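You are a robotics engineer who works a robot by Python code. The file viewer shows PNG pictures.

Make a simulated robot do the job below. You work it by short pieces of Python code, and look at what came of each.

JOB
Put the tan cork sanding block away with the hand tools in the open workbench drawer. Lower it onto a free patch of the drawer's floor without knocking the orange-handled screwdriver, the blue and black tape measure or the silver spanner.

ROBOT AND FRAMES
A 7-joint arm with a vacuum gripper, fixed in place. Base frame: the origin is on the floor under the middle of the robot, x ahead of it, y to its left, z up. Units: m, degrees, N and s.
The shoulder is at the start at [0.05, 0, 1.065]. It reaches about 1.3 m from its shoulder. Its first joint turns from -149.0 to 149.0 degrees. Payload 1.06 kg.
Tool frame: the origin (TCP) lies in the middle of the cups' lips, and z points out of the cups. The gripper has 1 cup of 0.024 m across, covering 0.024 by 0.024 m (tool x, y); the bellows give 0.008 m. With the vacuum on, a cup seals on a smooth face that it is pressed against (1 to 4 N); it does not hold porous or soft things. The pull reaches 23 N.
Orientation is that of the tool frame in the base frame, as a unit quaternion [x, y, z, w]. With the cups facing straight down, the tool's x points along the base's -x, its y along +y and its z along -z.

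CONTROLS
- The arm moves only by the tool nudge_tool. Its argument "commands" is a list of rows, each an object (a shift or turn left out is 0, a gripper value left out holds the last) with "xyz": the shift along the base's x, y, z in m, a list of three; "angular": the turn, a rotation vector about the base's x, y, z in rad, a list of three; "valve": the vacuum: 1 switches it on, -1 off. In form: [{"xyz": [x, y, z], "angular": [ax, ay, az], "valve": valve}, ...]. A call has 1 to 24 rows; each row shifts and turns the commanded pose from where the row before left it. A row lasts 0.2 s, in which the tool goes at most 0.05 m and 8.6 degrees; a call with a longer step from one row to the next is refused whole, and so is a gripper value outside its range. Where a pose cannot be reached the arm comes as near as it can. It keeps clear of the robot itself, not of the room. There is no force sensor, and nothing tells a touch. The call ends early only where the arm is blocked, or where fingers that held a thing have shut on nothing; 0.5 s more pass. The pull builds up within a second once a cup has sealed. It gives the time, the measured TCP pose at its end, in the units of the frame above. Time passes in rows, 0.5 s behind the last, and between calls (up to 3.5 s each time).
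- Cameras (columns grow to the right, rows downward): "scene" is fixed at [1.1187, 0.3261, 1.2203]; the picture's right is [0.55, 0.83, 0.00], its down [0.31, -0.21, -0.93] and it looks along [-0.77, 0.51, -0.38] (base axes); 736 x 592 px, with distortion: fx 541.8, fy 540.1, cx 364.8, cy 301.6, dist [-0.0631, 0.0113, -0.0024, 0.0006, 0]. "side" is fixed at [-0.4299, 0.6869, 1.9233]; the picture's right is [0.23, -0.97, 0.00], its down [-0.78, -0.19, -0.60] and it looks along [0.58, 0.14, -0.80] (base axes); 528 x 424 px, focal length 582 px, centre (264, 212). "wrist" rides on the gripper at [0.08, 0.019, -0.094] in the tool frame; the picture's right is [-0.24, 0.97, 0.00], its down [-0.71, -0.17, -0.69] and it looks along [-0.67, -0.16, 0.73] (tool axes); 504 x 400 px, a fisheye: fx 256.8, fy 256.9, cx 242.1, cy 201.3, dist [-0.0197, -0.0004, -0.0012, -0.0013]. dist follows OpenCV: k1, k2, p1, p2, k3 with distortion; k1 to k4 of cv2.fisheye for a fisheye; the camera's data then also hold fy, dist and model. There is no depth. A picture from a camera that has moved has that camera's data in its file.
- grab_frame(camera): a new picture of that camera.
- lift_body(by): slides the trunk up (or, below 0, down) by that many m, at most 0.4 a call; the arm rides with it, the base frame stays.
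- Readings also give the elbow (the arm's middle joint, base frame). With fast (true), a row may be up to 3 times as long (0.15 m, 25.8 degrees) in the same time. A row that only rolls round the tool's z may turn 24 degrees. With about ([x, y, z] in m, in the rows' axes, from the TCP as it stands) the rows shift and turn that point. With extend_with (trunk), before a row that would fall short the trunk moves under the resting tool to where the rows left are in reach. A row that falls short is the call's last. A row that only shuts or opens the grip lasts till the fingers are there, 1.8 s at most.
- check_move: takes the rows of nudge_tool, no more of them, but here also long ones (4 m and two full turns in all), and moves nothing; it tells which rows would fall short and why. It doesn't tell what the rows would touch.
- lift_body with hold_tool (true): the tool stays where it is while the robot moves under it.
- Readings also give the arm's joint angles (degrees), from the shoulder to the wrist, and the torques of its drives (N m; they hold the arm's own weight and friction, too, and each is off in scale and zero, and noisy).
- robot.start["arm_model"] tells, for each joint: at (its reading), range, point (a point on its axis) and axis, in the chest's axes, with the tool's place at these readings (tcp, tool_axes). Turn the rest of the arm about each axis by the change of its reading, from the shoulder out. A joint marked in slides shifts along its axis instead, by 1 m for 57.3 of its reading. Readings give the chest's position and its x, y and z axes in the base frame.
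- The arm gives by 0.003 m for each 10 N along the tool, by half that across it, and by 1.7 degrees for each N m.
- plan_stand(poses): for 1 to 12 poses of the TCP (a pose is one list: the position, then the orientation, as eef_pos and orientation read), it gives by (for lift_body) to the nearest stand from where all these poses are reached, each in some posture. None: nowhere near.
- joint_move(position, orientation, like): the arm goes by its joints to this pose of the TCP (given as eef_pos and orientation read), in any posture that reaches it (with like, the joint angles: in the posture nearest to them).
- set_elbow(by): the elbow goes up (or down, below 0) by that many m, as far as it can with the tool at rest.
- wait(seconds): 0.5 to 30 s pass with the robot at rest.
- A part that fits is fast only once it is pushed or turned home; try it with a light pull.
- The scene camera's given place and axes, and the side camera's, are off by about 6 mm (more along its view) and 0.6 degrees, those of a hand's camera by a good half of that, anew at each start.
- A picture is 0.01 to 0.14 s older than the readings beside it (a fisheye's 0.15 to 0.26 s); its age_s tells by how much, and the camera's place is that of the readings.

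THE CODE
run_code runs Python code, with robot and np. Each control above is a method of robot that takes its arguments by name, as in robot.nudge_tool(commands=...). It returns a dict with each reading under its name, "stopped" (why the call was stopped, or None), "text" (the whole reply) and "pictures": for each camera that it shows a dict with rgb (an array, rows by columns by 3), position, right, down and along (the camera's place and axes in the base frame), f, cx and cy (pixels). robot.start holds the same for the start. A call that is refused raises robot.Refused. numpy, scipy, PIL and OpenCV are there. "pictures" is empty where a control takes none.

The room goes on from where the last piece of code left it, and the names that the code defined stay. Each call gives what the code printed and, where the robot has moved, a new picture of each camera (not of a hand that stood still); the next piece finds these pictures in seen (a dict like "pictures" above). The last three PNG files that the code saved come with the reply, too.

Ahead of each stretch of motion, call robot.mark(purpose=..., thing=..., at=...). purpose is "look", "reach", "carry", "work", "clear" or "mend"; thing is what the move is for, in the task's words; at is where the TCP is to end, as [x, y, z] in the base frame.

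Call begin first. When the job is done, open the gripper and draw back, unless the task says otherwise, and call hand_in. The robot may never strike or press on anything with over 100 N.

Request:
begin()

```text
The code runs in /workdir/runs/start0.
t: 0.0
eef_pos: [0.2967, 0.7249, 1.1298]
orientation: [0.0, 1.0, -0.001, 0.0]
joint angles: [-71.2, 108.6, 10.6, 8.2, 0.0, -108.6, 71.2]
joint torques: [0.02, 20.69, 10.49, 8.1, -0.07, -0.03, -0.13]
elbow: [0.2649, 0.6358, 1.2905]
trunk travel left (down, up): [-0.56, 0.15]
chest position: [-0.0001, 0.0003, 1.0652]
chest axes: [[1.0, -0.0002, 0.0001], [0.0002, 1.0, -0.0002], [-0.0001, 0.0002, 1.0]]
at 0 s; pictures: scene, wrist, side
```

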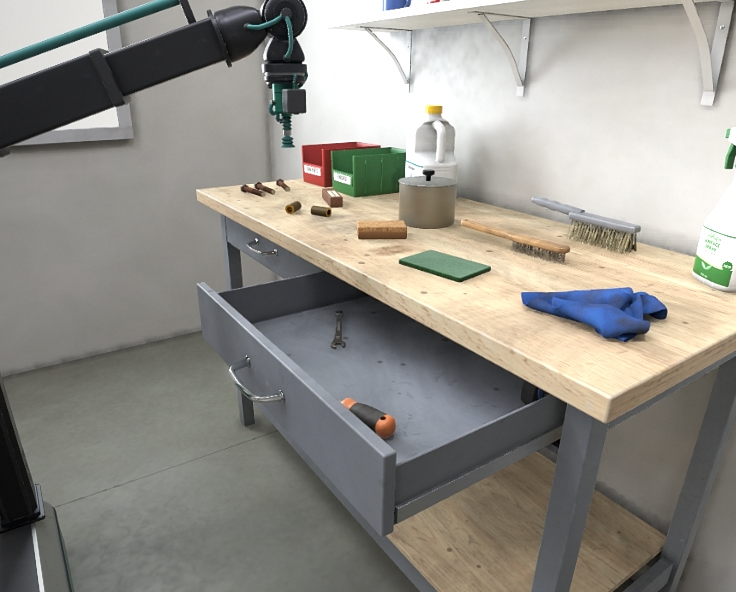

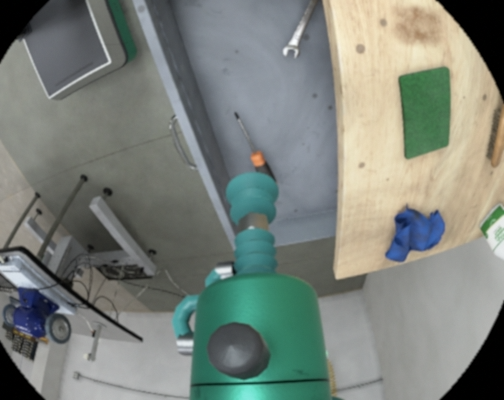

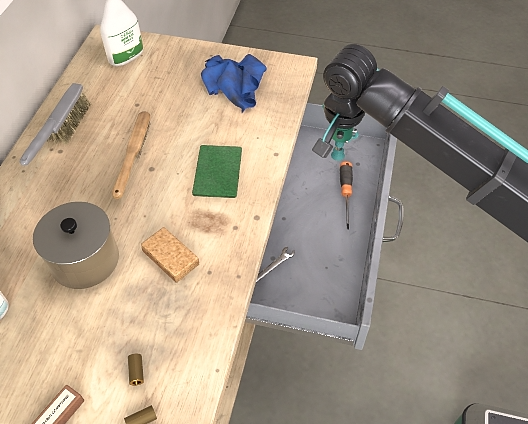

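```python
from PIL import Image
import cv2
s=robot.start
print(s.keys())
for k,v in s.items():
    if k not in('pictures',): print(k,v)
for c,p in s['pictures'].items():
    print(c,{k:(v if k!='rgb' else v.shape) for k,v in p.items()})
def save(p,name,box=None,k=2):
    im=Image.fromarray(p['rgb'])
    if box: im=im.crop(box)
    im=im.resize((im.width*k,im.height*k),Image.BICUBIC); im.save(name)
P=s['pictures']
save(P['scene'],'a.png',None,2);save(P['side'],'b.png',None,3);save(P['wrist'],'c.png',None,3)
```

```text
dict_keys(['stopped', 'text', 't', 'eef_pos', 'orientation', 'joint angles', 'joint torques', 'elbow', 'trunk travel left (down, up)', 'chest position', 'chest axes', 'pictures', 'arm_model'])
stopped None
text t: 0.0
eef_pos: [0.2967, 0.7249, 1.1298]
orientation: [0.0, 1.0, -0.001, 0.0]
joint angles: [-71.2, 108.6, 10.6, 8.2, 0.0, -108.6, 71.2]
joint torques: [0.02, 20.69, 10.49, 8.1, -0.07, -0.03, -0.13]
elbow: [0.2649, 0.6358, 1.2905]
trunk travel left (down, up): [-0.56, 0.15]
chest position: [-0.0001, 0.0003, 1.0652]
chest axes: [[1.0, -0.0002, 0.0001], [0.0002, 1.0, -0.0002], [-0.0001, 0.0002, 1.0]]
t 0.0
eef_pos [0.2967, 0.7249, 1.1298]
orientation [0.0, 1.0, -0.001, 0.0]
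joint angles [-71.2, 108.6, 10.6, 8.2, 0.0, -108.6, 71.2]
joint torques [0.02, 20.69, 10.49, 8.1, -0.07, -0.03, -0.13]
elbow [0.2649, 0.6358, 1.2905]
trunk travel left (down, up) [-0.56, 0.15]
chest position [-0.0001, 0.0003, 1.0652]
chest axes [[1.0, -0.0002, 0.0001], [0.0002, 1.0, -0.0002], [-0.0001, 0.0002, 1.0]]
arm_model {'at': [-71.18, 108.58, 10.59, 8.16, 0.0, -108.59, 71.2], 'range': [[-147.0, 147.0], [38.0, 138.0], [0.0, 18.0], [0.0, 18.0], [-164.0, 164.0], [-115.0, 115.0], [-172.0, 172.0]], 'point': [[0.05, -0.0002, -0.1299], [0.0501, -0.0002, 0.0001], [0.2166, 0.4885, 0.1738], [0.2663, 0.6343, 0.2256], [0.2663, 0.6343, 0.2256], [0.2968, 0.724, 0.2575], [0.2968, 0.724, 0.1925]], 'axis': [[-0.0001, 0.0002, -1.0], [0.9466, -0.3225, -0.0001], [0.3057, 0.8971, 0.3188], [0.3057, 0.8971, 0.3188], [0.3057, 0.8971, 0.3188], [0.9466, -0.3225, -0.0001], [0.0, 0.0001, -1.0]], 'slides': [False, False, True, True, False, False, False], 'tcp': [0.2968, 0.724, 0.0645], 'tool_axes': [[-1.0, 0.0002, 0.0], [0.0002, 1.0, 0.0001], [0.0, 0.0001, -1.0]]}
scene {'position': array([1.1187, 0.3261, 1.2203]), 'right': array([0.5532, 0.833 , 0.    ]), 'down': array([ 0.3134, -0.2081, -0.9265]), 'along': array([-0.7718,  0.5126, -0.3762]), 'f': 541.8, 'cx': 364.8, 'cy': 301.6, 'fy': 540.1, 'dist': array([-0.0631,  0.0113, -0.0024,  0.0006,  0.    ]), 'model': 'radial', 'age_s': 0.129, 'rgb': (592, 736, 3)}
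wrist {'position': array([0.2182, 0.7431, 1.2244]), 'right': array([2.353e-01, 9.720e-01, 5.000e-04]), 'down': array([ 0.708 , -0.1718,  0.685 ]), 'along': array([ 0.6659, -0.1608, -0.7286]), 'f': 256.8, 'cx': 242.1, 'cy': 201.3, 'fy': 256.9, 'dist': array([-0.0197, -0.0004, -0.0012, -0.0013]), 'model': 'fisheye', 'age_s': 0.191, 'rgb': (400, 504, 3)}
side {'position': array([-0.4299,  0.6869,  1.9233]), 'right': array([ 0.2345, -0.9721,  0.    ]), 'down': array([-0.7781, -0.1877, -0.5994]), 'along': array([ 0.5827,  0.1405, -0.8004]), 'f': 582.5, 'cx': 264.0, 'cy': 212.0, 'age_s': 0.114, 'rgb': (424, 528, 3)}
at 0 s; pictures: a.png, b.png, c.png
```

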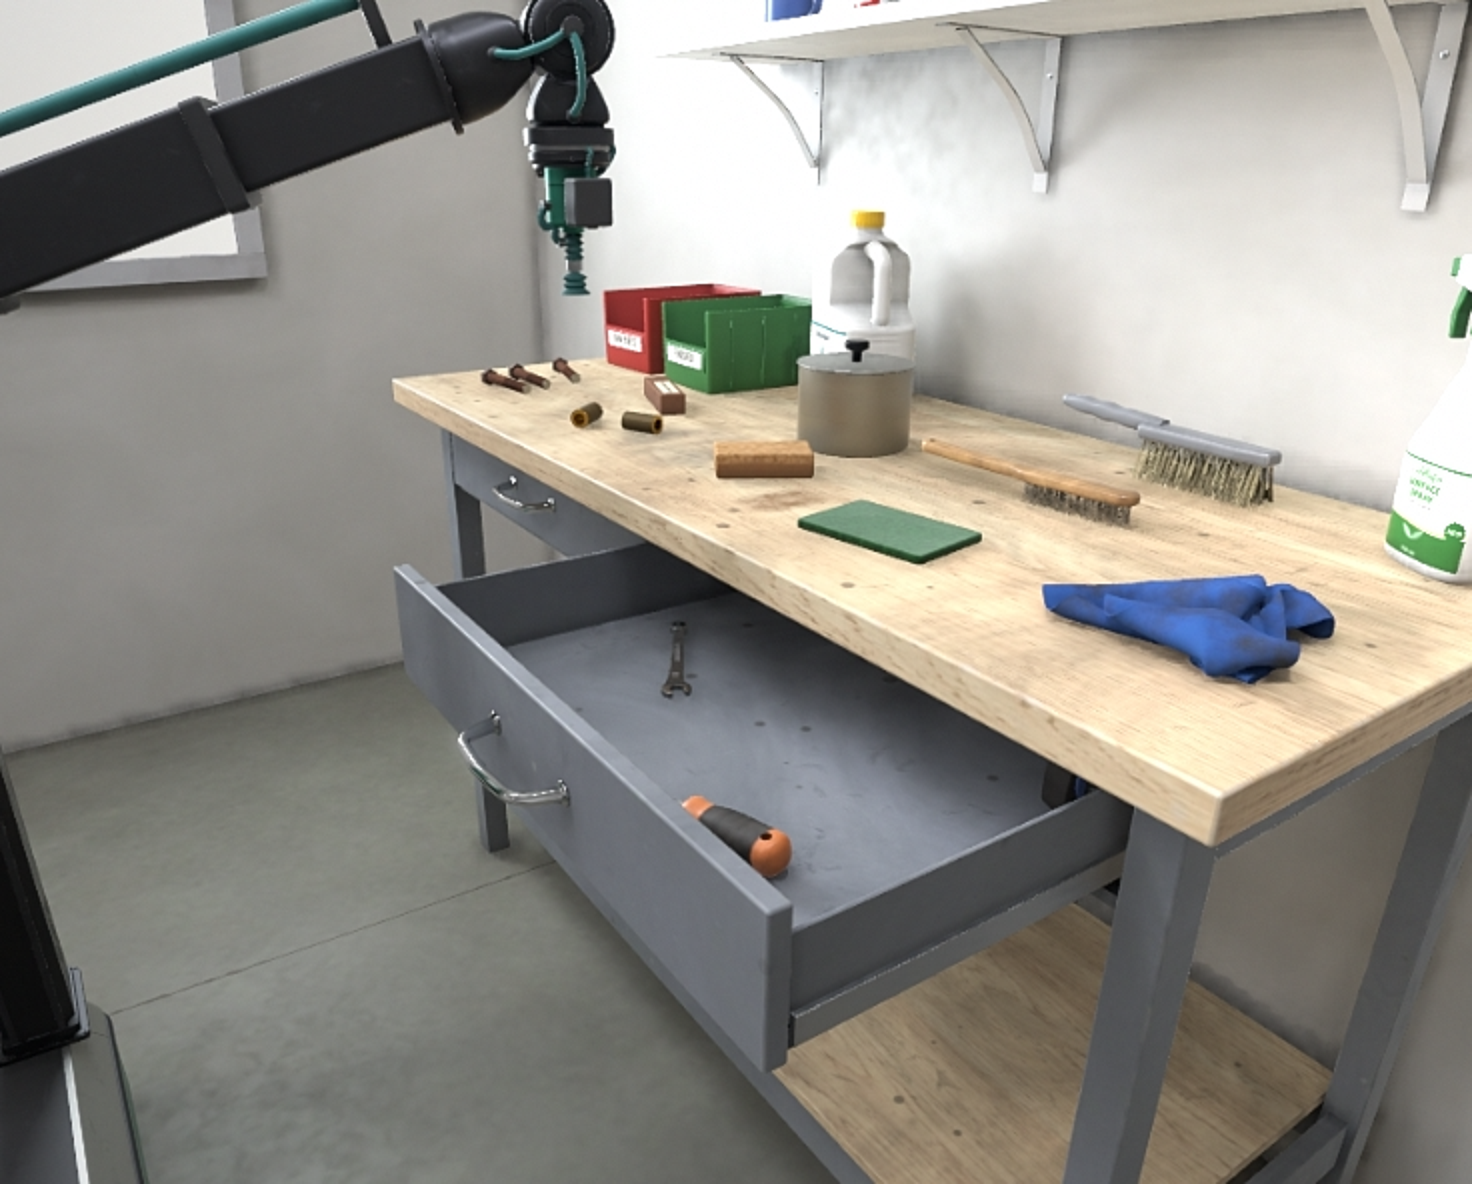

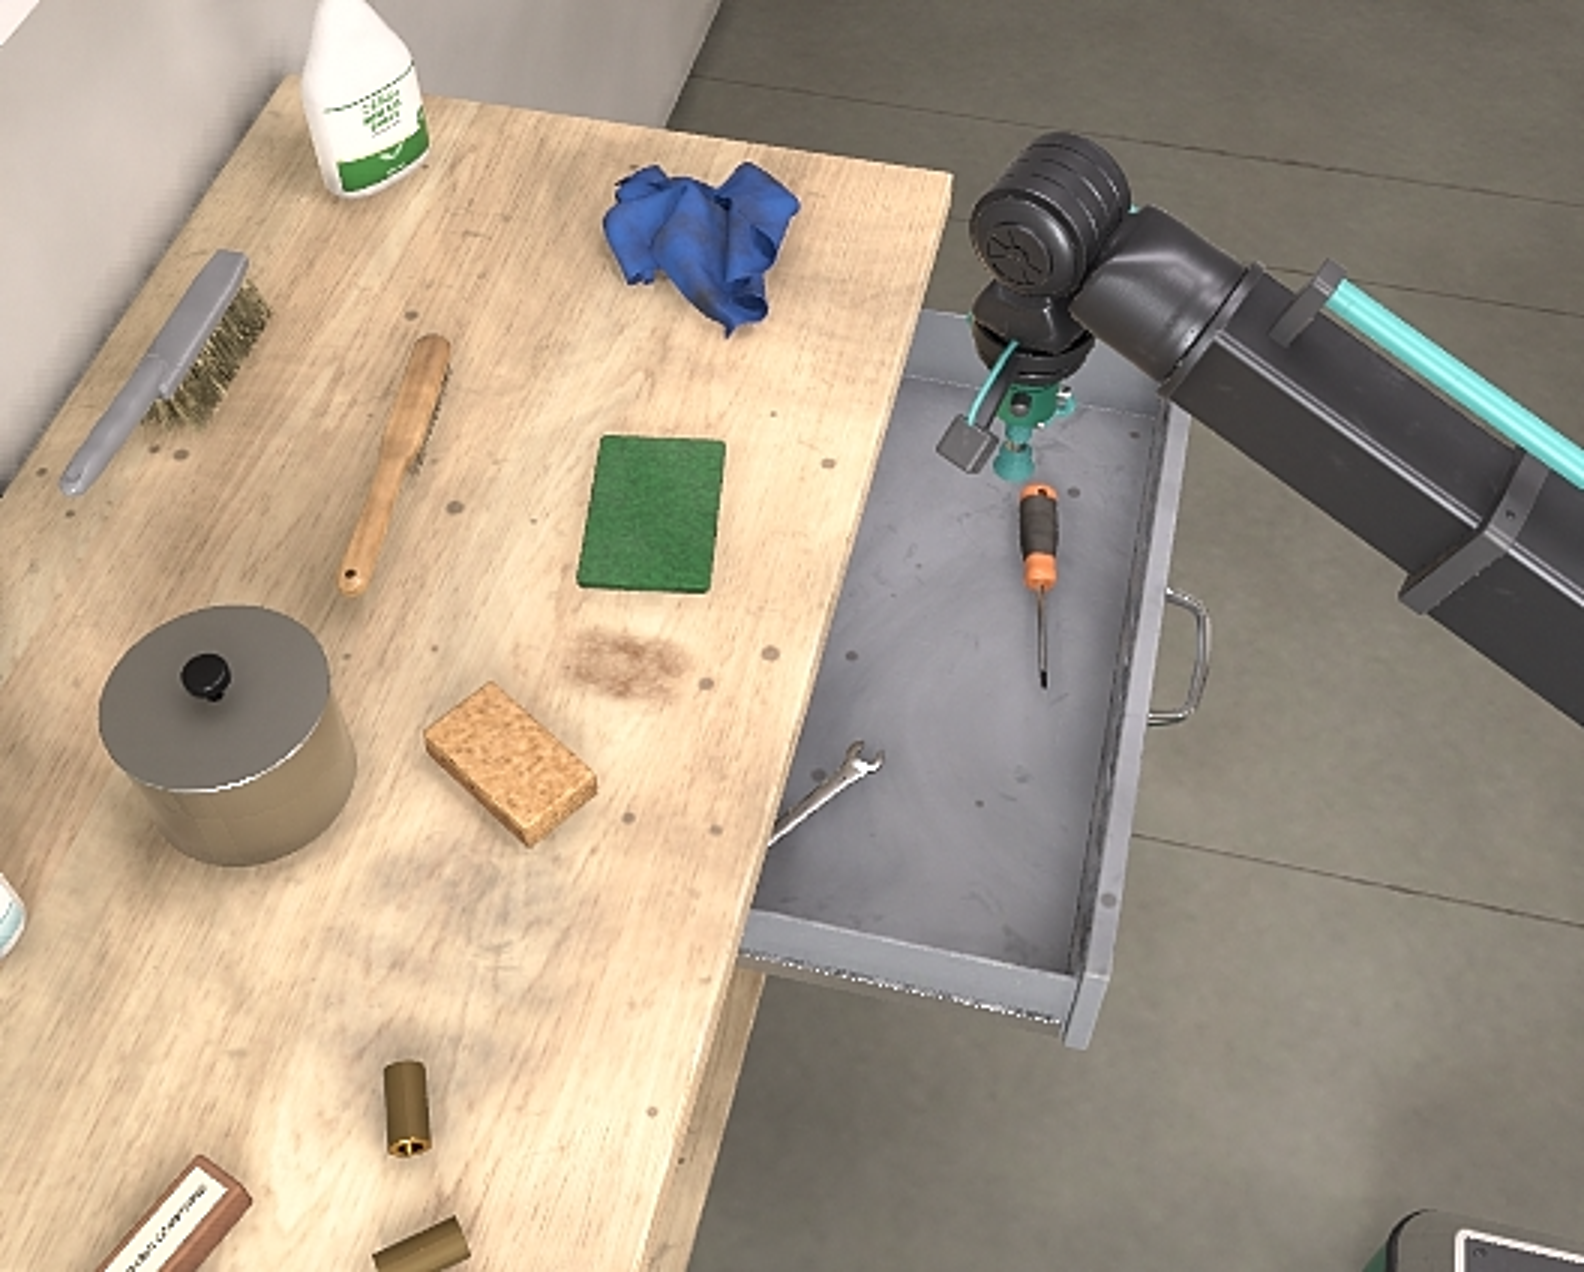

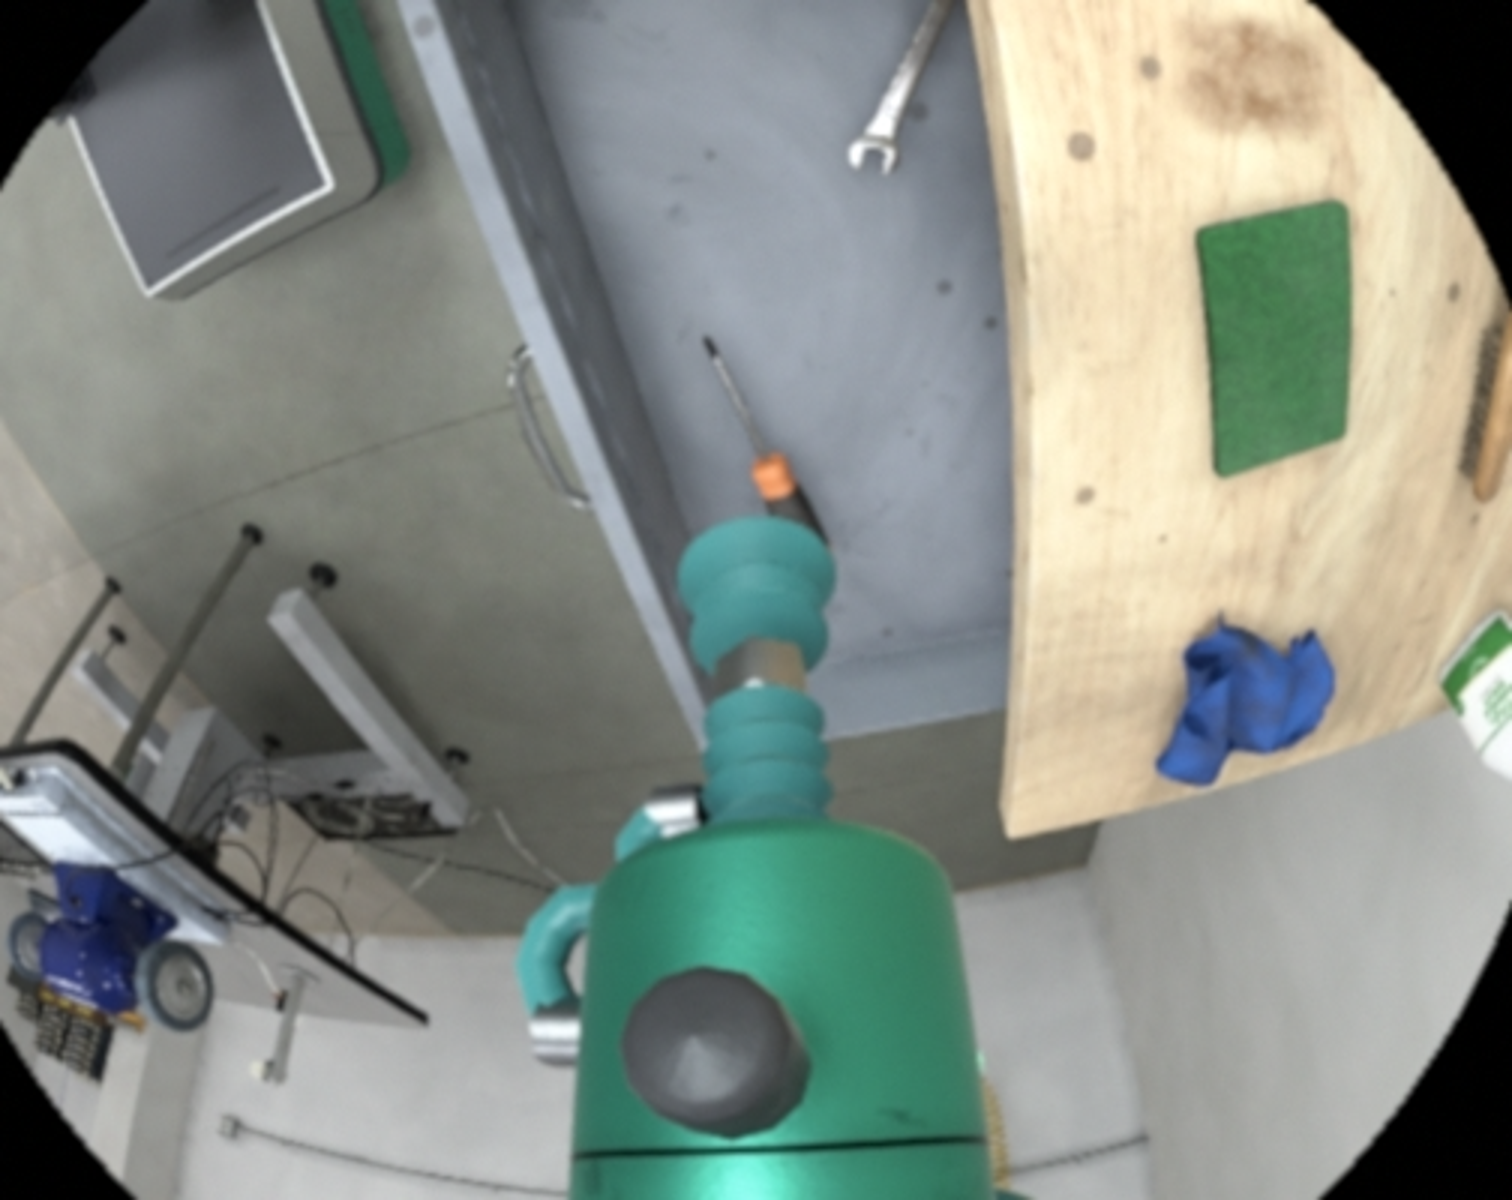

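```python
from PIL import ImageDraw
def ray(p,uv):
    u,v=uv
    K=np.array([[p['f'],0,p['cx']],[0,p.get('fy',p['f']),p['cy']],[0,0,1]],float)
    pt=np.array([[[u,v]]],float)
    m=p.get('model')
    if m=='fisheye': x,y=cv2.fisheye.undistortPoints(pt,K,np.array(p['dist'],float))[0,0]
    elif m=='radial': x,y=cv2.undistortPoints(pt,K,np.array(p['dist'],float))[0,0]
    else: x,y=(u-p['cx'])/p['f'],(v-p['cy'])/p['f']
    d=x*np.array(p['right'])+y*np.array(p['down'])+np.array(p['along'])
    return np.array(p['position']),d/np.linalg.norm(d)
def proj(p,X):
    X=np.atleast_2d(np.array(X,float))-np.array(p['position'])
    c=X@np.array([p['right'],p['down'],p['along']]).T
    K=np.array([[p['f'],0,p['cx']],[0,p.get('fy',p['f']),p['cy']],[0,0,1]],float)
    m=p.get('model')
    if m=='fisheye':
        r=np.hypot(c[:,0],c[:,1]);th=np.arctan2(r,c[:,2]);k=p['dist']
        td=th*(1+k[0]*th**2+k[1]*th**4+k[2]*th**6+k[3]*th**8)
        return np.c_[K[0,0]*td*c[:,0]/r+K[0,2],K[1,1]*td*c[:,1]/r+K[1,2]]
    d=np.array(p['dist'],float) if m=='radial' else np.zeros(5)
    return cv2.projectPoints(c,np.zeros(3),np.zeros(3),K,d)[0][:,0]
def tri(*obs):
    A=np.zeros((3,3));b=np.zeros(3);R=[]
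    for p,uv in obs:
        o,d=ray(p,uv);M=np.eye(3)-np.outer(d,d);A+=M;b+=M@o;R.append((o,M))
    X=np.linalg.solve(A,b)
    return X,[round(float(np.linalg.norm(M@(X-o))),4) for o,M in R]
def onz(p,uv,z):
    o,d=ray(p,uv);return o+d*(z-o[2])/d[2]
def crop(p,name,box,k=10,pts=None,grid=10):
    im=Image.fromarray(p['rgb']).crop(box);im=im.resize((im.width*k,im.height*k),Image.BICUBIC)
    d=ImageDraw.Draw(im)
    f=lambda u,v:((u-box[0]+.5)*k,(v-box[1]+.5)*k)
    if grid:
        for u in range((box[0]//grid+1)*grid,box[2],grid):
            x,_=f(u,0);d.line([x,0,x,8],fill='red');d.text((x+2,8),str(u),fill='red')
        for v in range((box[1]//grid+1)*grid,box[3],grid):
            _,y=f(0,v);d.line([0,y,8,y],fill='red');d.text((10,y-4),str(v),fill='red')
    if pts is not None:
        for u,v in pts:
            x,y=f(u,v);d.ellipse([x-3,y-3,x+3,y+3],outline='cyan',fill='blue')
    im.save(name)
crop(P['scene'],'a.png',(340,200,430,260),12)
crop(P['side'],'b.png',(125,210,215,300),12)
crop(P['scene'],'c.png',(180,250,600,560),3)
```

```text
at 0 s; pictures: a.png, b.png, c.png
```

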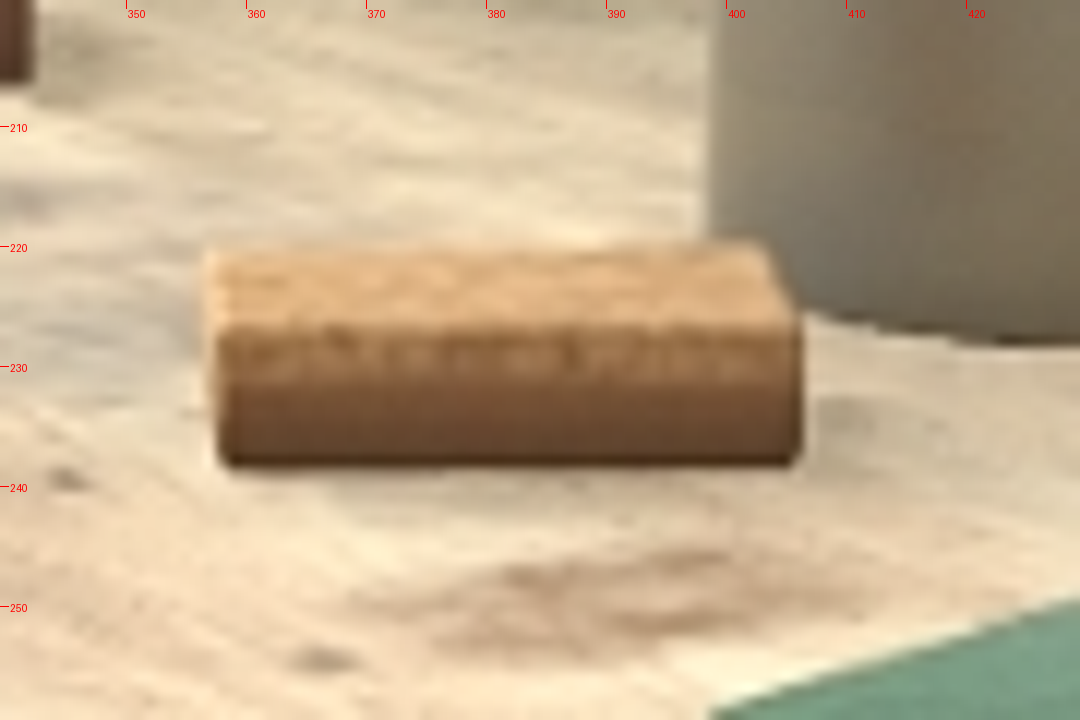

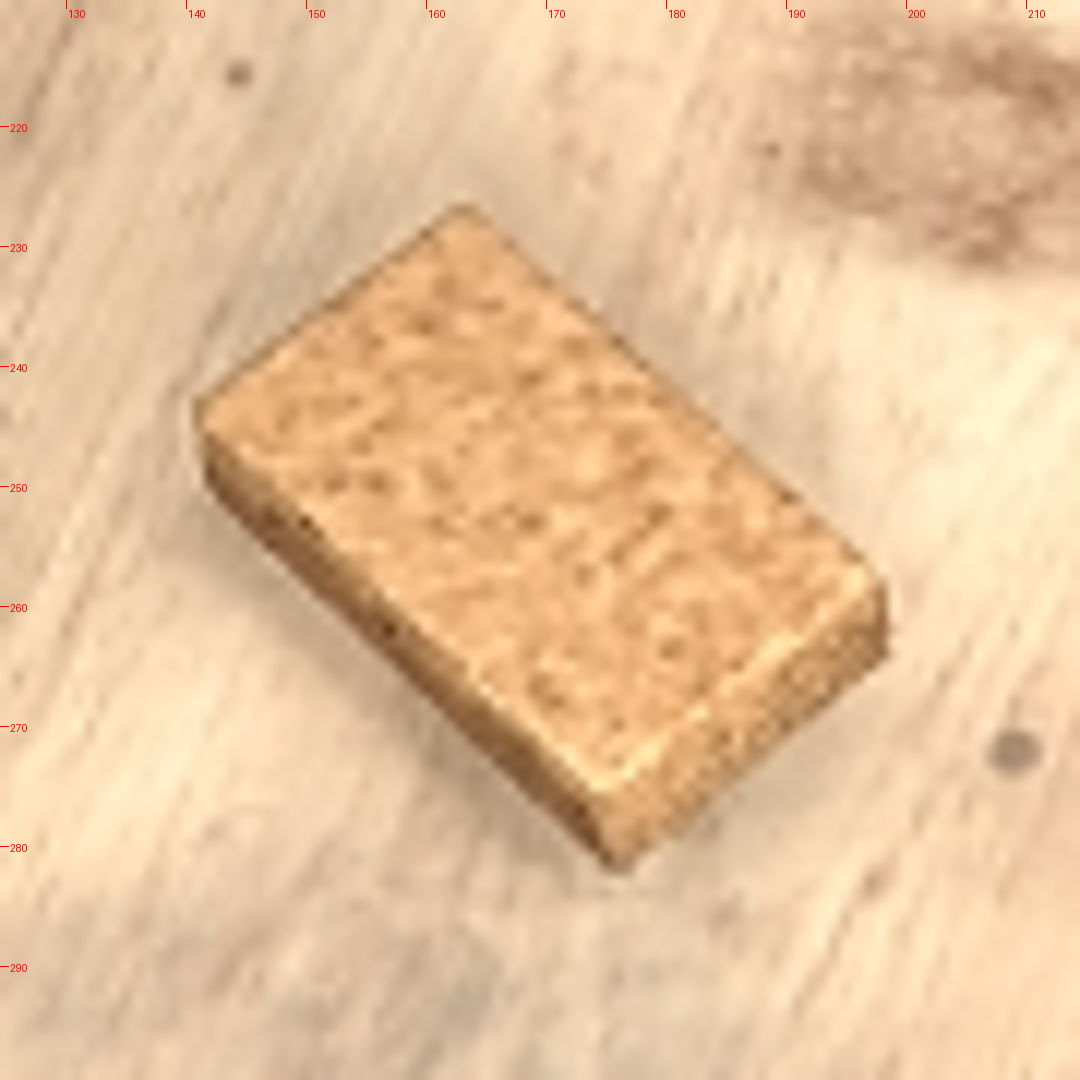

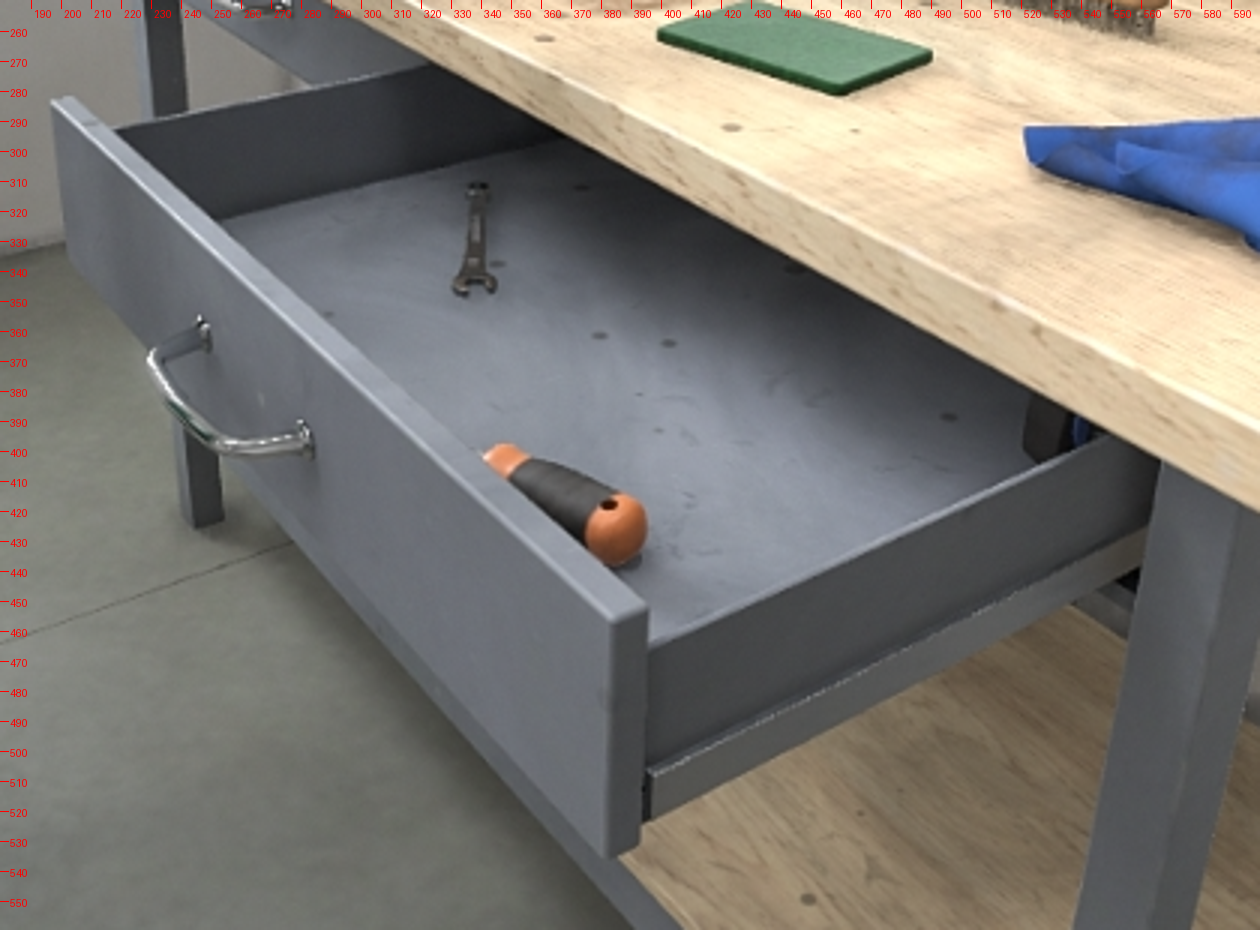

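```python
np.set_printoptions(precision=4,suppress=True)
S,D,W=P['scene'],P['side'],P['wrist']
k3=lambda u,v:((u+.5)/3-.5,(v+.5)/3-.5)
k2=lambda u,v:((u+.5)/2-.5,(v+.5)/2-.5)
c3=lambda u,v:((u+.5)/3-.5+180,(v+.5)/3-.5+250)
pts={
'A':[(S,(406,226.3)),(D,(163,226))],
'B':[(S,(357.5,226.5)),(D,(198.5,257.5))],
'C':[(S,(356.5,220.3)),(D,(174.5,275.5))],
'D':[(S,(402.5,220)),(D,(140.3,243.5))],
'knot1':[(S,c3(544,38)),(D,k3(770,653)),(W,k3(1081,146))],
'knot2':[(S,c3(732,127)),(D,k3(828,463)),(W,k3(1086,495))],
'knot3':[(S,(366.5,254.5)),(D,k3(706,684)),(W,k3(1150,68))],
'knot4':[(S,c3(855,131)),(D,k3(773,413)),(W,k3(1163,539))],
'knot5':[(S,(345,239.3)),(D,(209,272.2))],
'benchcorner':[(S,k2(1221,797)),(D,k3(951,174)),(W,k3(1008,838))],
'fl1':[(S,c3(600,336)),(D,k3(851,656)),(W,k3(944,287))],
'fl2':[(S,c3(669,343)),(W,k3(991,323))],
'fl3':[(S,c3(497,264)),(D,k3(818,775)),(W,k3(920,111))],
'fl4':[(S,c3(328,315)),(D,k3(979,803)),(W,k3(710,155))],
'spanner':[(S,c3(475,282)),(D,k3(865,760)),(W,k3(875,150))],
'sd tip':[(D,k3(1044,686)),(W,k3(707,339))],
'sd neck':[(S,c3(506,459)),(D,k3(1041,572)),(W,k3(773,477))],
'sd hole':[(S,c3(609,504)),(D,k3(1040,492))],
'front far top':[(S,c3(62,99)),(D,k3(1098,976))],
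'cup':[(S,k2(576,293)),(D,k3(1013,468))],
}
for k,o in pts.items(): print(k,*tri(*o))
for p in(S,D,W):print(proj(p,s['eef_pos']))
crop(S,'a.png',(250,50,330,160),9,proj(S,s['eef_pos']))
crop(D,'b.png',(300,110,380,180),12,proj(D,s['eef_pos']))
crop(W,'c.png',(200,140,310,260),8,proj(W,s['eef_pos']))
```

```text
A [0.2021 1.0509 0.9306] [0.0074, 0.0074]
B [0.1476 0.9576 0.9302] [0.0053, 0.0053]
C [0.0958 0.9897 0.93  ] [0.0067, 0.0067]
D [0.1498 1.0812 0.9303] [0.0075, 0.0075]
knot1 [0.2889 0.8762 0.903 ] [0.008, 0.0054, 0.0047]
knot2 [0.4784 0.8768 0.9028] [0.0088, 0.006, 0.005]
knot3 [0.2521 0.9137 0.9033] [0.0084, 0.0049, 0.0047]
knot4 [0.5196 0.9311 0.9034] [0.0101, 0.0067, 0.0051]
knot5 [0.1351 0.9335 0.9022] [0.0059, 0.0059]
benchcorner [0.8482 0.8457 0.9025] [0.0115, 0.0074, 0.0047]
fl1 [0.4096 0.838  0.751 ] [0.008, 0.0056, 0.0043]
fl2 [0.4375 0.8674 0.7485] [0.006, 0.006]
fl3 [0.2899 0.8386 0.7513] [0.0082, 0.0052, 0.0049]
fl4 [0.2952 0.7107 0.7506] [0.0067, 0.0049, 0.0043]
spanner [0.311  0.8068 0.7544] [0.0061, 0.0042, 0.0048]
sd tip [0.4069 0.6827 0.7714] [0.0022, 0.0022]
sd neck [0.5215 0.6995 0.77  ] [0.006, 0.0038, 0.004]
sd hole [0.5986 0.7093 0.7837] [0.0068, 0.0068]
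front far top [0.1182 0.608  0.8589] [0.0028, 0.0028]
cup [0.3041 0.7225 1.1277] [0.0038, 0.0038]
[[289.1861 143.4414]]
[[337.0683 158.9563]]
[[243.6159 188.6936]]
at 0 s; pictures: a.png, b.png, c.png
```

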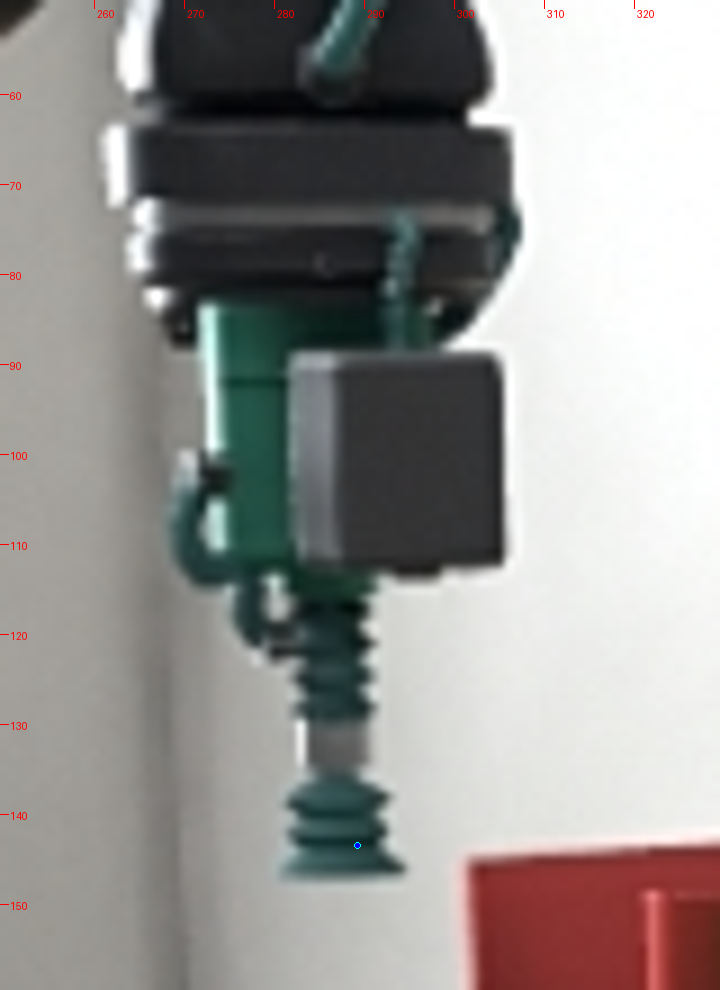

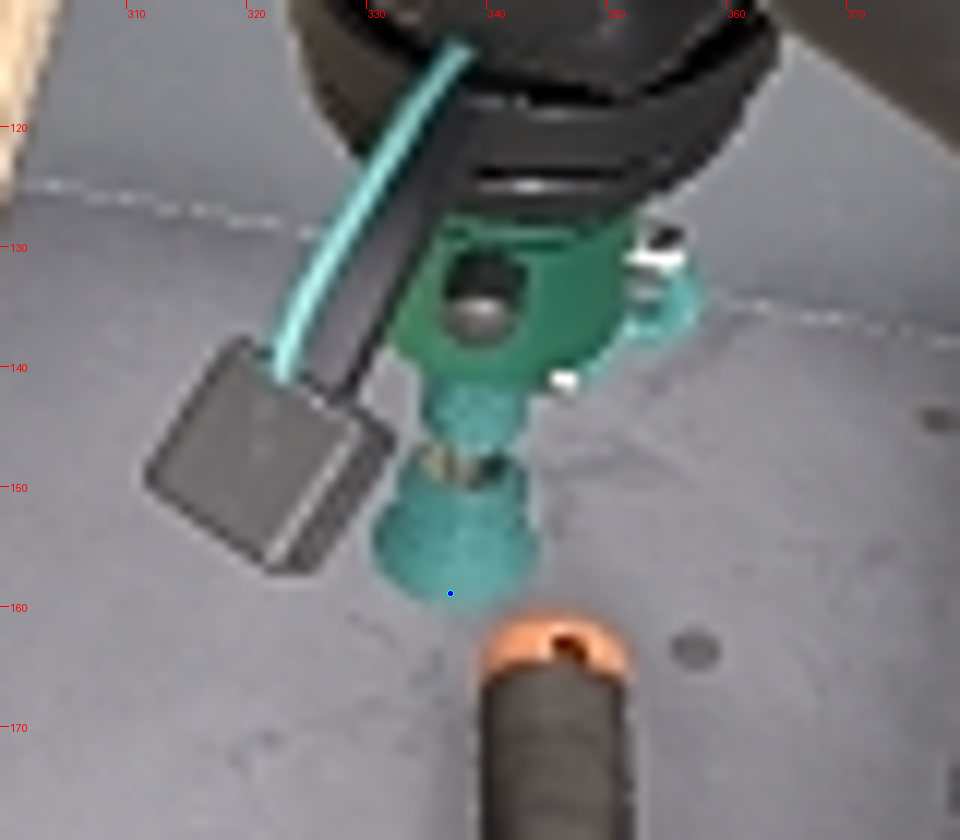

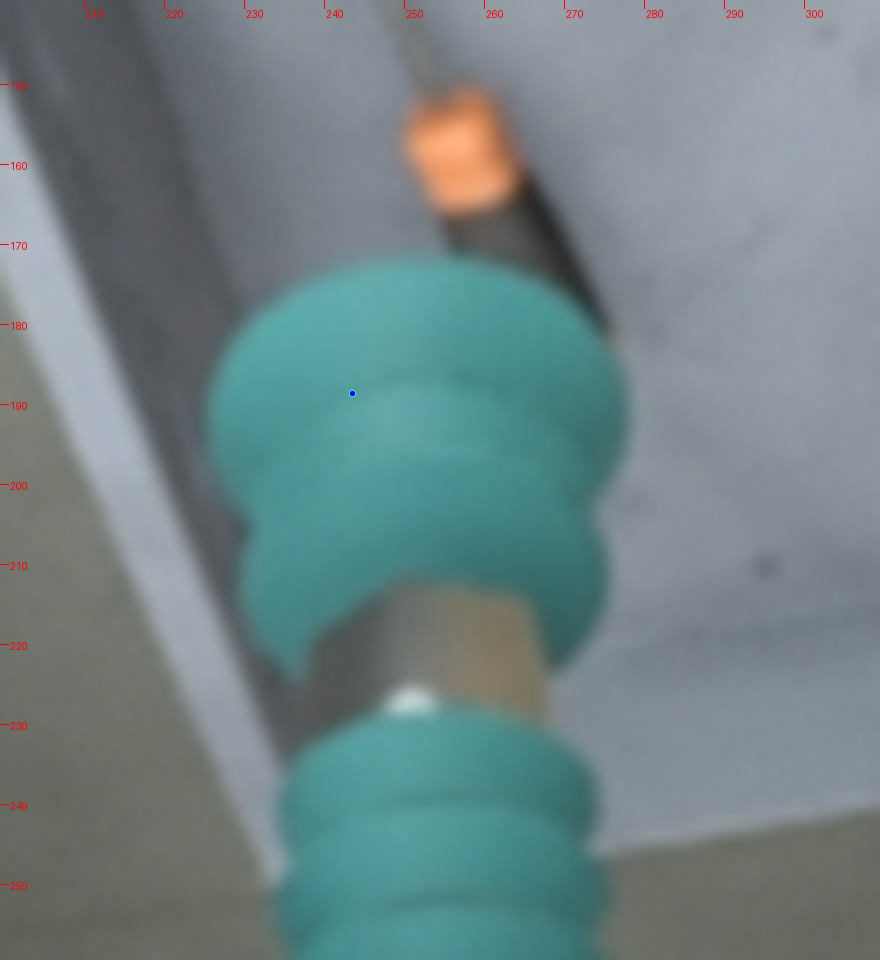

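```python
from scipy.spatial.transform import Rotation as Rot
from scipy.optimize import least_squares
def spot(p,uv,r=4):
    g=p['rgb'].astype(float).mean(2);u,v=uv
    for _ in range(3):
        iu,iv=int(round(u)),int(round(v));w=g[iv-r:iv+r+1,iu-r:iu+r+1]
        bg=np.median(np.r_[w[0],w[-1],w[:,0],w[:,-1]]);d=bg-w;d=np.clip(d-0.4*d.max(),0,None)
        yy,xx=np.mgrid[iv-r:iv+r+1,iu-r:iu+r+1];u,v=(d*xx).sum()/d.sum(),(d*yy).sum()/d.sum()
    return (u,v) if np.hypot(u-uv[0],v-uv[1])<1.2 else uv
def cname(p): return {'fisheye':2,'radial':0}.get(p.get('model'),1)
def corr(p,x):
    i=cname(p);t=x[6*i:6*i+3];r=x[6*i+3:6*i+6]
    R=np.array([p['right'],p['down'],p['along']]).T
    R2=R@Rot.from_rotvec(r).as_matrix();q=dict(p)
    q['position']=np.array(p['position'])+R@t;q['right'],q['down'],q['along']=R2.T
    return q
obs={}
for k in ['knot1','knot2','knot3','knot4','knot5','fl1','fl2','fl3','fl4']:
    obs[k]=[(p,spot(p,uv),0.4) for p,uv in pts[k]]
for k in ['A','B','C','D','benchcorner','sd neck','sd hole','spanner']:
    obs[k]=[(p,uv,1.0) for p,uv in pts[k]]
known=[(S,(287.6,146.5),s['eef_pos'],0.5),(D,(337.5,155),s['eef_pos'],0.5),(W,(251.7,191.5),s['eef_pos'],1.0)]
def BA(verbose=True):
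    names=list(obs);X0=np.array([tri(*[(p,uv) for p,uv,_ in obs[k]])[0] for k in names])
    sig=np.r_[[.005,.005,.008],[.008]*3,[.005,.005,.008],[.008]*3,[.003,.003,.004],[.005]*3]
    def res(x):
        r=[x[:18]/sig];zb,zf,zt=x[18:21];X=x[21:].reshape(-1,3);cache={}
        def C(p):
            if id(p) not in cache: cache[id(p)]=corr(p,x)
            return cache[id(p)]
        for k,Xi in zip(names,X):
            for p,uv,sg in obs[k]: r.append((proj(C(p),Xi)[0]-uv)/sg)
            if k.startswith('knot'): r.append([(Xi[2]-zb)/.0002])
            if k.startswith('fl'): r.append([(Xi[2]-zf)/.0002])
            if k in 'ABCD': r.append([(Xi[2]-zt)/.0002])
        for p,uv,Xi,sg in known: r.append((proj(C(p),Xi)[0]-uv)/sg)
        return np.concatenate(r)
    sol=least_squares(res,np.r_[np.zeros(18),.903,.751,.93,X0.ravel()],x_scale=.001,loss='soft_l1',f_scale=2)
    x=sol.x;cov=np.linalg.inv(sol.jac.T@sol.jac);sd=np.sqrt(np.diag(cov))
    if verbose:
        print('cams',x[:18].reshape(3,6),'z',x[18:21],sd[18:21],'rms',np.sqrt(np.mean(sol.fun**2)))
        print('sd of bench-floor',np.sqrt(cov[18,18]+cov[19,19]-2*cov[18,19]))
        for i,k in enumerate(names):
            Xi=x[21+3*i:24+3*i]
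            print(k,Xi,sd[21+3*i:24+3*i],[round(float(np.linalg.norm(proj(corr(p,x),Xi)[0]-uv)),1) for p,uv,_ in obs[k]])
        print([ (proj(corr(p,x),Xi)[0]-uv).round(1) for p,uv,Xi,_ in known])
    return x,dict(zip(names,x[21:].reshape(-1,3)))
xc,XP=BA()
Dc=corr(D,xc);Sc=corr(S,xc)
zb,zf,zt=xc[18:21]
for n,uv in {'floor corner near':k3(1068,972),'floor near2':k3(752,910),'floor far':k3(1155,417),'front floor':k3(1110,700)}.items(): print(n,onz(Dc,uv,zf))
for uv in [k3(800,740),k3(700,1050),k3(900,360)]: print('edge',onz(Dc,uv,zb))
print('spanner far',onz(Sc,c3(478,187),zf+.004))
print('bottom',onz(Sc,(358,238.3),zb),onz(Sc,(406,238.3),zb))
ctr=np.mean([XP[k] for k in 'ABCD'],0);print(ctr)
print(robot.check_move(commands=[{'xyz':[ctr[0]-.2967,ctr[1]-.7249,-.12],'angular':[0,0,.7]},{'xyz':[0,0,-.085]},{'xyz':[0,0,.07]},{'xyz':[.11,-.31,0],'angular':[0,0,-1.04]},{'xyz':[0,0,-.225]}])['text'])
```

```text
cams [[ 0.0007 -0.0048 -0.0073 -0.0009  0.0049 -0.0058]
 [-0.0015  0.0017  0.0028 -0.0048  0.0013  0.0001]
 [-0.0038 -0.0012  0.0029  0.0029  0.0007 -0.0006]] z [0.9014 0.7492 0.9307] [0.0018 0.0027 0.0022] rms 0.30380904482685117
sd of bench-floor 0.0011420064057331067
knot1 [0.287  0.8767 0.9014] [0.0014 0.0014 0.0018] [0.1, 0.1, 0.0]
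knot2 [0.4759 0.877  0.9014] [0.0019 0.0014 0.0018] [0.2, 0.0, 0.1]
knot3 [0.2499 0.9143 0.9014] [0.0015 0.0016 0.0018] [0.1, 0.1, 0.1]
knot4 [0.5171 0.9318 0.9015] [0.0021 0.0017 0.0018] [0.1, 0.0, 0.2]
knot5 [0.1313 0.9366 0.9015] [0.0019 0.0018 0.0018] [0.2, 0.1]
fl1 [0.4066 0.8389 0.7492] [0.0018 0.0016 0.0027] [0.1, 0.1, 0.2]
fl2 [0.4374 0.8688 0.7492] [0.002  0.0018 0.0027] [0.1, 0.1]
fl3 [0.2872 0.8394 0.7492] [0.0017 0.0016 0.0027] [0.1, 0.0, 0.1]
fl4 [0.2916 0.7113 0.7492] [0.0016 0.0013 0.0027] [0.1, 0.1, 0.1]
A [0.1987 1.0539 0.9307] [0.0027 0.0028 0.0022] [0.2, 0.2]
B [0.1432 0.9603 0.9307] [0.0026 0.0024 0.0022] [0.4, 0.4]
C [0.0918 0.9925 0.9307] [0.0027 0.0026 0.0022] [0.3, 0.2]
D [0.1466 1.0841 0.9307] [0.0027 0.003  0.0022] [0.2, 0.2]
benchcorner [0.8471 0.8463 0.8989] [0.004  0.0026 0.0024] [0.3, 0.3, 0.5]
sd neck [0.5179 0.7006 0.768 ] [0.0026 0.0018 0.003 ] [0.5, 0.7, 0.2]
sd hole [0.5937 0.7126 0.7797] [0.0032 0.0022 0.0031] [0.2, 0.4]
spanner [0.3081 0.8077 0.7525] [0.0021 0.0019 0.0033] [0.7, 0.8, 0.2]
[array([-0.1,  0.1]), array([-0.2,  0. ]), array([-0.2,  0.1])]
floor corner near [0.1653 0.6236 0.7492]
floor near2 [0.1602 0.8605 0.7492]
floor far [0.7375 0.6251 0.7492]
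front floor [0.4128 0.6247 0.7492]
edge [0.219  0.8383 0.9014]
edge [-0.0175  0.8455  0.9014]
edge [0.6009 0.8445 0.9014]
spanner far [0.1762 0.8916 0.7532]
bottom [0.1364 0.9672 0.9014] [0.1938 1.0585 0.9014]
[0.1451 1.0227 0.9307]
every row is in reach
at 0 s; pictures: scene, wrist, side
```

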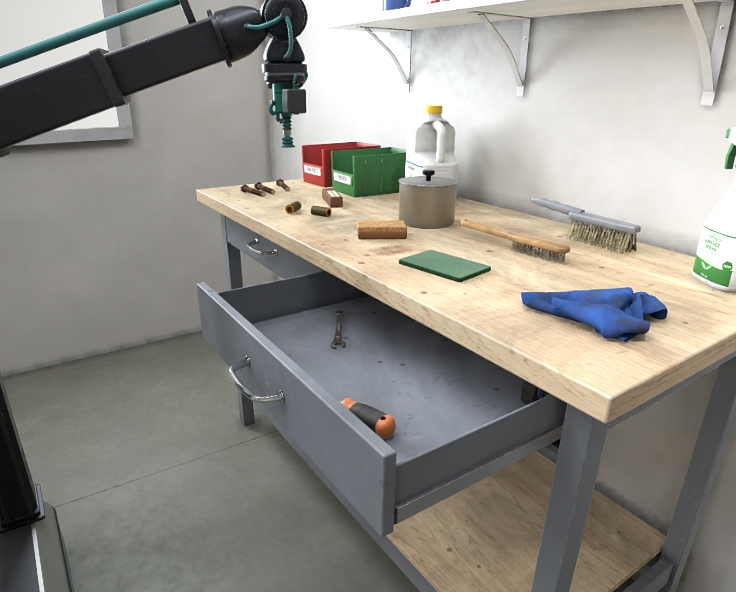

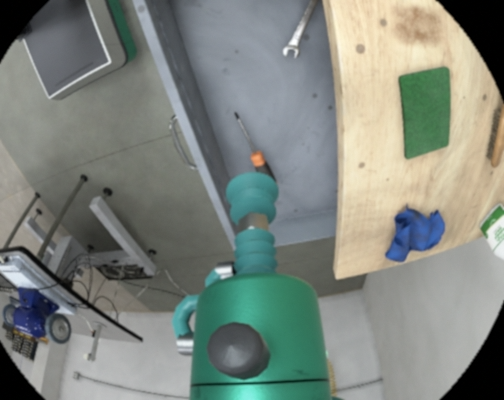

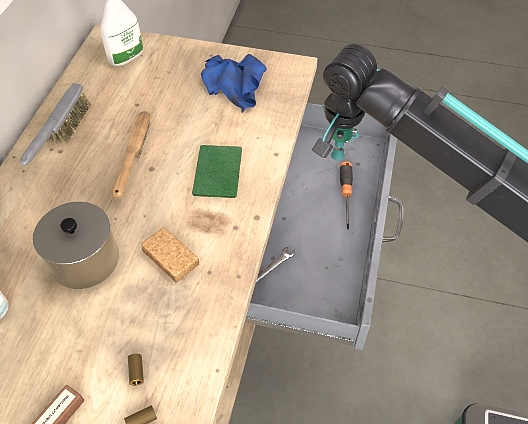

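```python
cmd=np.array(s['eef_pos'],float)
def rows_for(path,n,yaw=0,yawspan=(0,1)):
    path=np.array(path,float);L=np.r_[0,np.cumsum(np.linalg.norm(np.diff(path,axis=0),axis=1))]
    t=np.linspace(0,1,n+1);u=(1-np.cos(np.pi*t))/2
    Q=np.c_[[np.interp(u*L[-1],L,path[:,i]) for i in range(3)]].T
    ty=np.clip((t-yawspan[0])/(yawspan[1]-yawspan[0]),0,1);Y=yaw*(1-np.cos(np.pi*ty))/2
    return [{'xyz':d.tolist(),'angular':[0,0,float(a)]} for d,a in zip(np.diff(Q,axis=0),np.diff(Y))]
def bez(*c,n=60):
    from math import comb
    c=np.array(c,float);m=len(c)-1;t=np.linspace(0,1,n)[:,None]
    return sum(comb(m,i)*t**i*(1-t)**(m-i)*c[i] for i in range(m+1))
goal=np.array([ctr[0],ctr[1],0.975])
rows=rows_for(bez(cmd,[goal[0],goal[1],1.07],goal),14,np.radians(30))
print(max(np.linalg.norm(r['xyz']) for r in rows))
robot.mark(purpose='reach',thing='tan cork sanding block',at=[float(ctr[0]),float(ctr[1]),0.927])
r1=robot.nudge_tool(commands=rows);cmd=goal.copy();print(r1['text'],r1['stopped'])
```

```text
0.04304296222868683
t: 3.3
eef_pos: [0.1444, 1.0217, 0.9749]
orientation: [-0.26, 0.966, -0.001, -0.002]
joint angles: [-84.7, 95.7, 16.9, 14.7, 0.1, -95.9, 54.6]
joint torques: [-0.04, 27.75, 2.84, 2.67, -0.17, -0.09, -0.15]
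elbow: [0.1353, 0.9238, 1.1617]
joints allow a turn about the tool's z of: [110.0, -220.0]
trunk travel left (down, up): [-0.56, 0.15]
chest position: [-0.0001, 0.0004, 1.0652]
chest axes: [[1.0, 0.0, 0.0001], [0.0, 1.0, -0.0003], [-0.0001, 0.0003, 1.0]] None
at 3 s; pictures: scene, wrist, side
```

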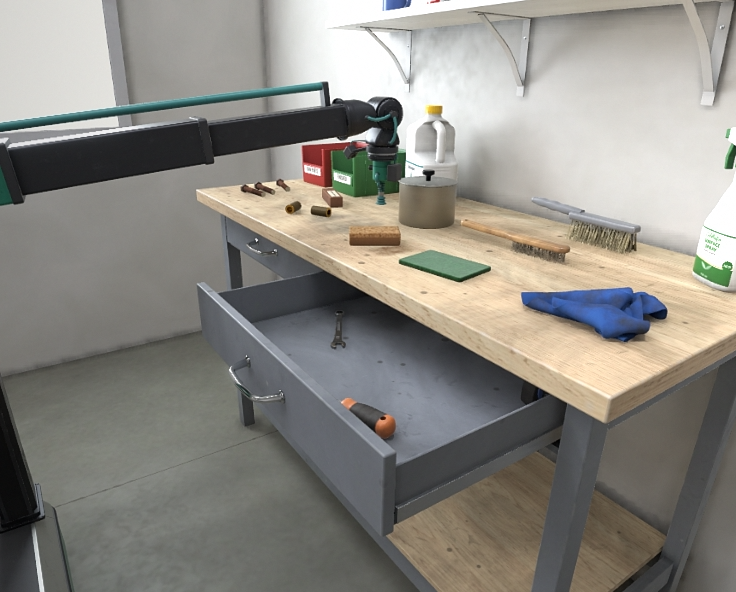

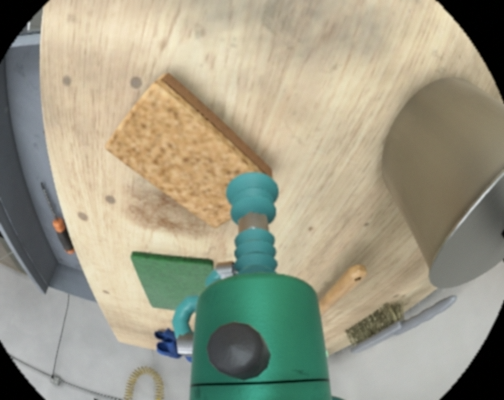

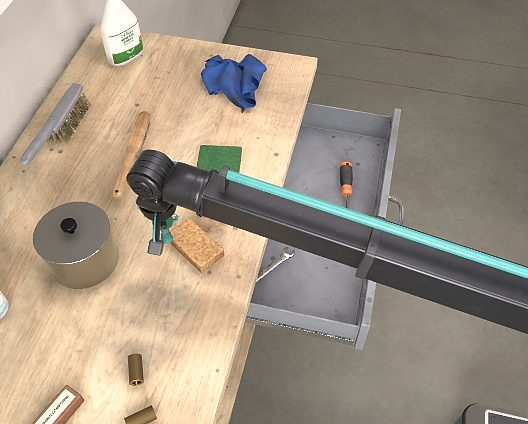

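```python
P1=dict(seen)
P2={c:robot.grab_frame(camera=c)['pictures'][c] for c in('scene','side','wrist')}
for c in P2: print(c,np.abs(cv2.blur(P2[c]['rgb'].astype(float)-P1[c]['rgb'],(5,5))).max())
S2,D2,W2=P2['scene'],P2['side'],P2['wrist']
crop(S2,'a.png',(335,180,425,260),12,proj(corr(S2,xc),r1['eef_pos']))
crop(D2,'b.png',(145,200,235,290),12,proj(corr(D2,xc),r1['eef_pos']))
crop(W2,'c.png',(40,40,310,260),5,proj(corr(W2,xc),[XP[k] for k in XP if k.startswith('knot')]+[r1['eef_pos']]))
```

```text
scene 1.84
side 1.8800000000000001
wrist 11.36
at 3 s; pictures: a.png, b.png, c.png
```

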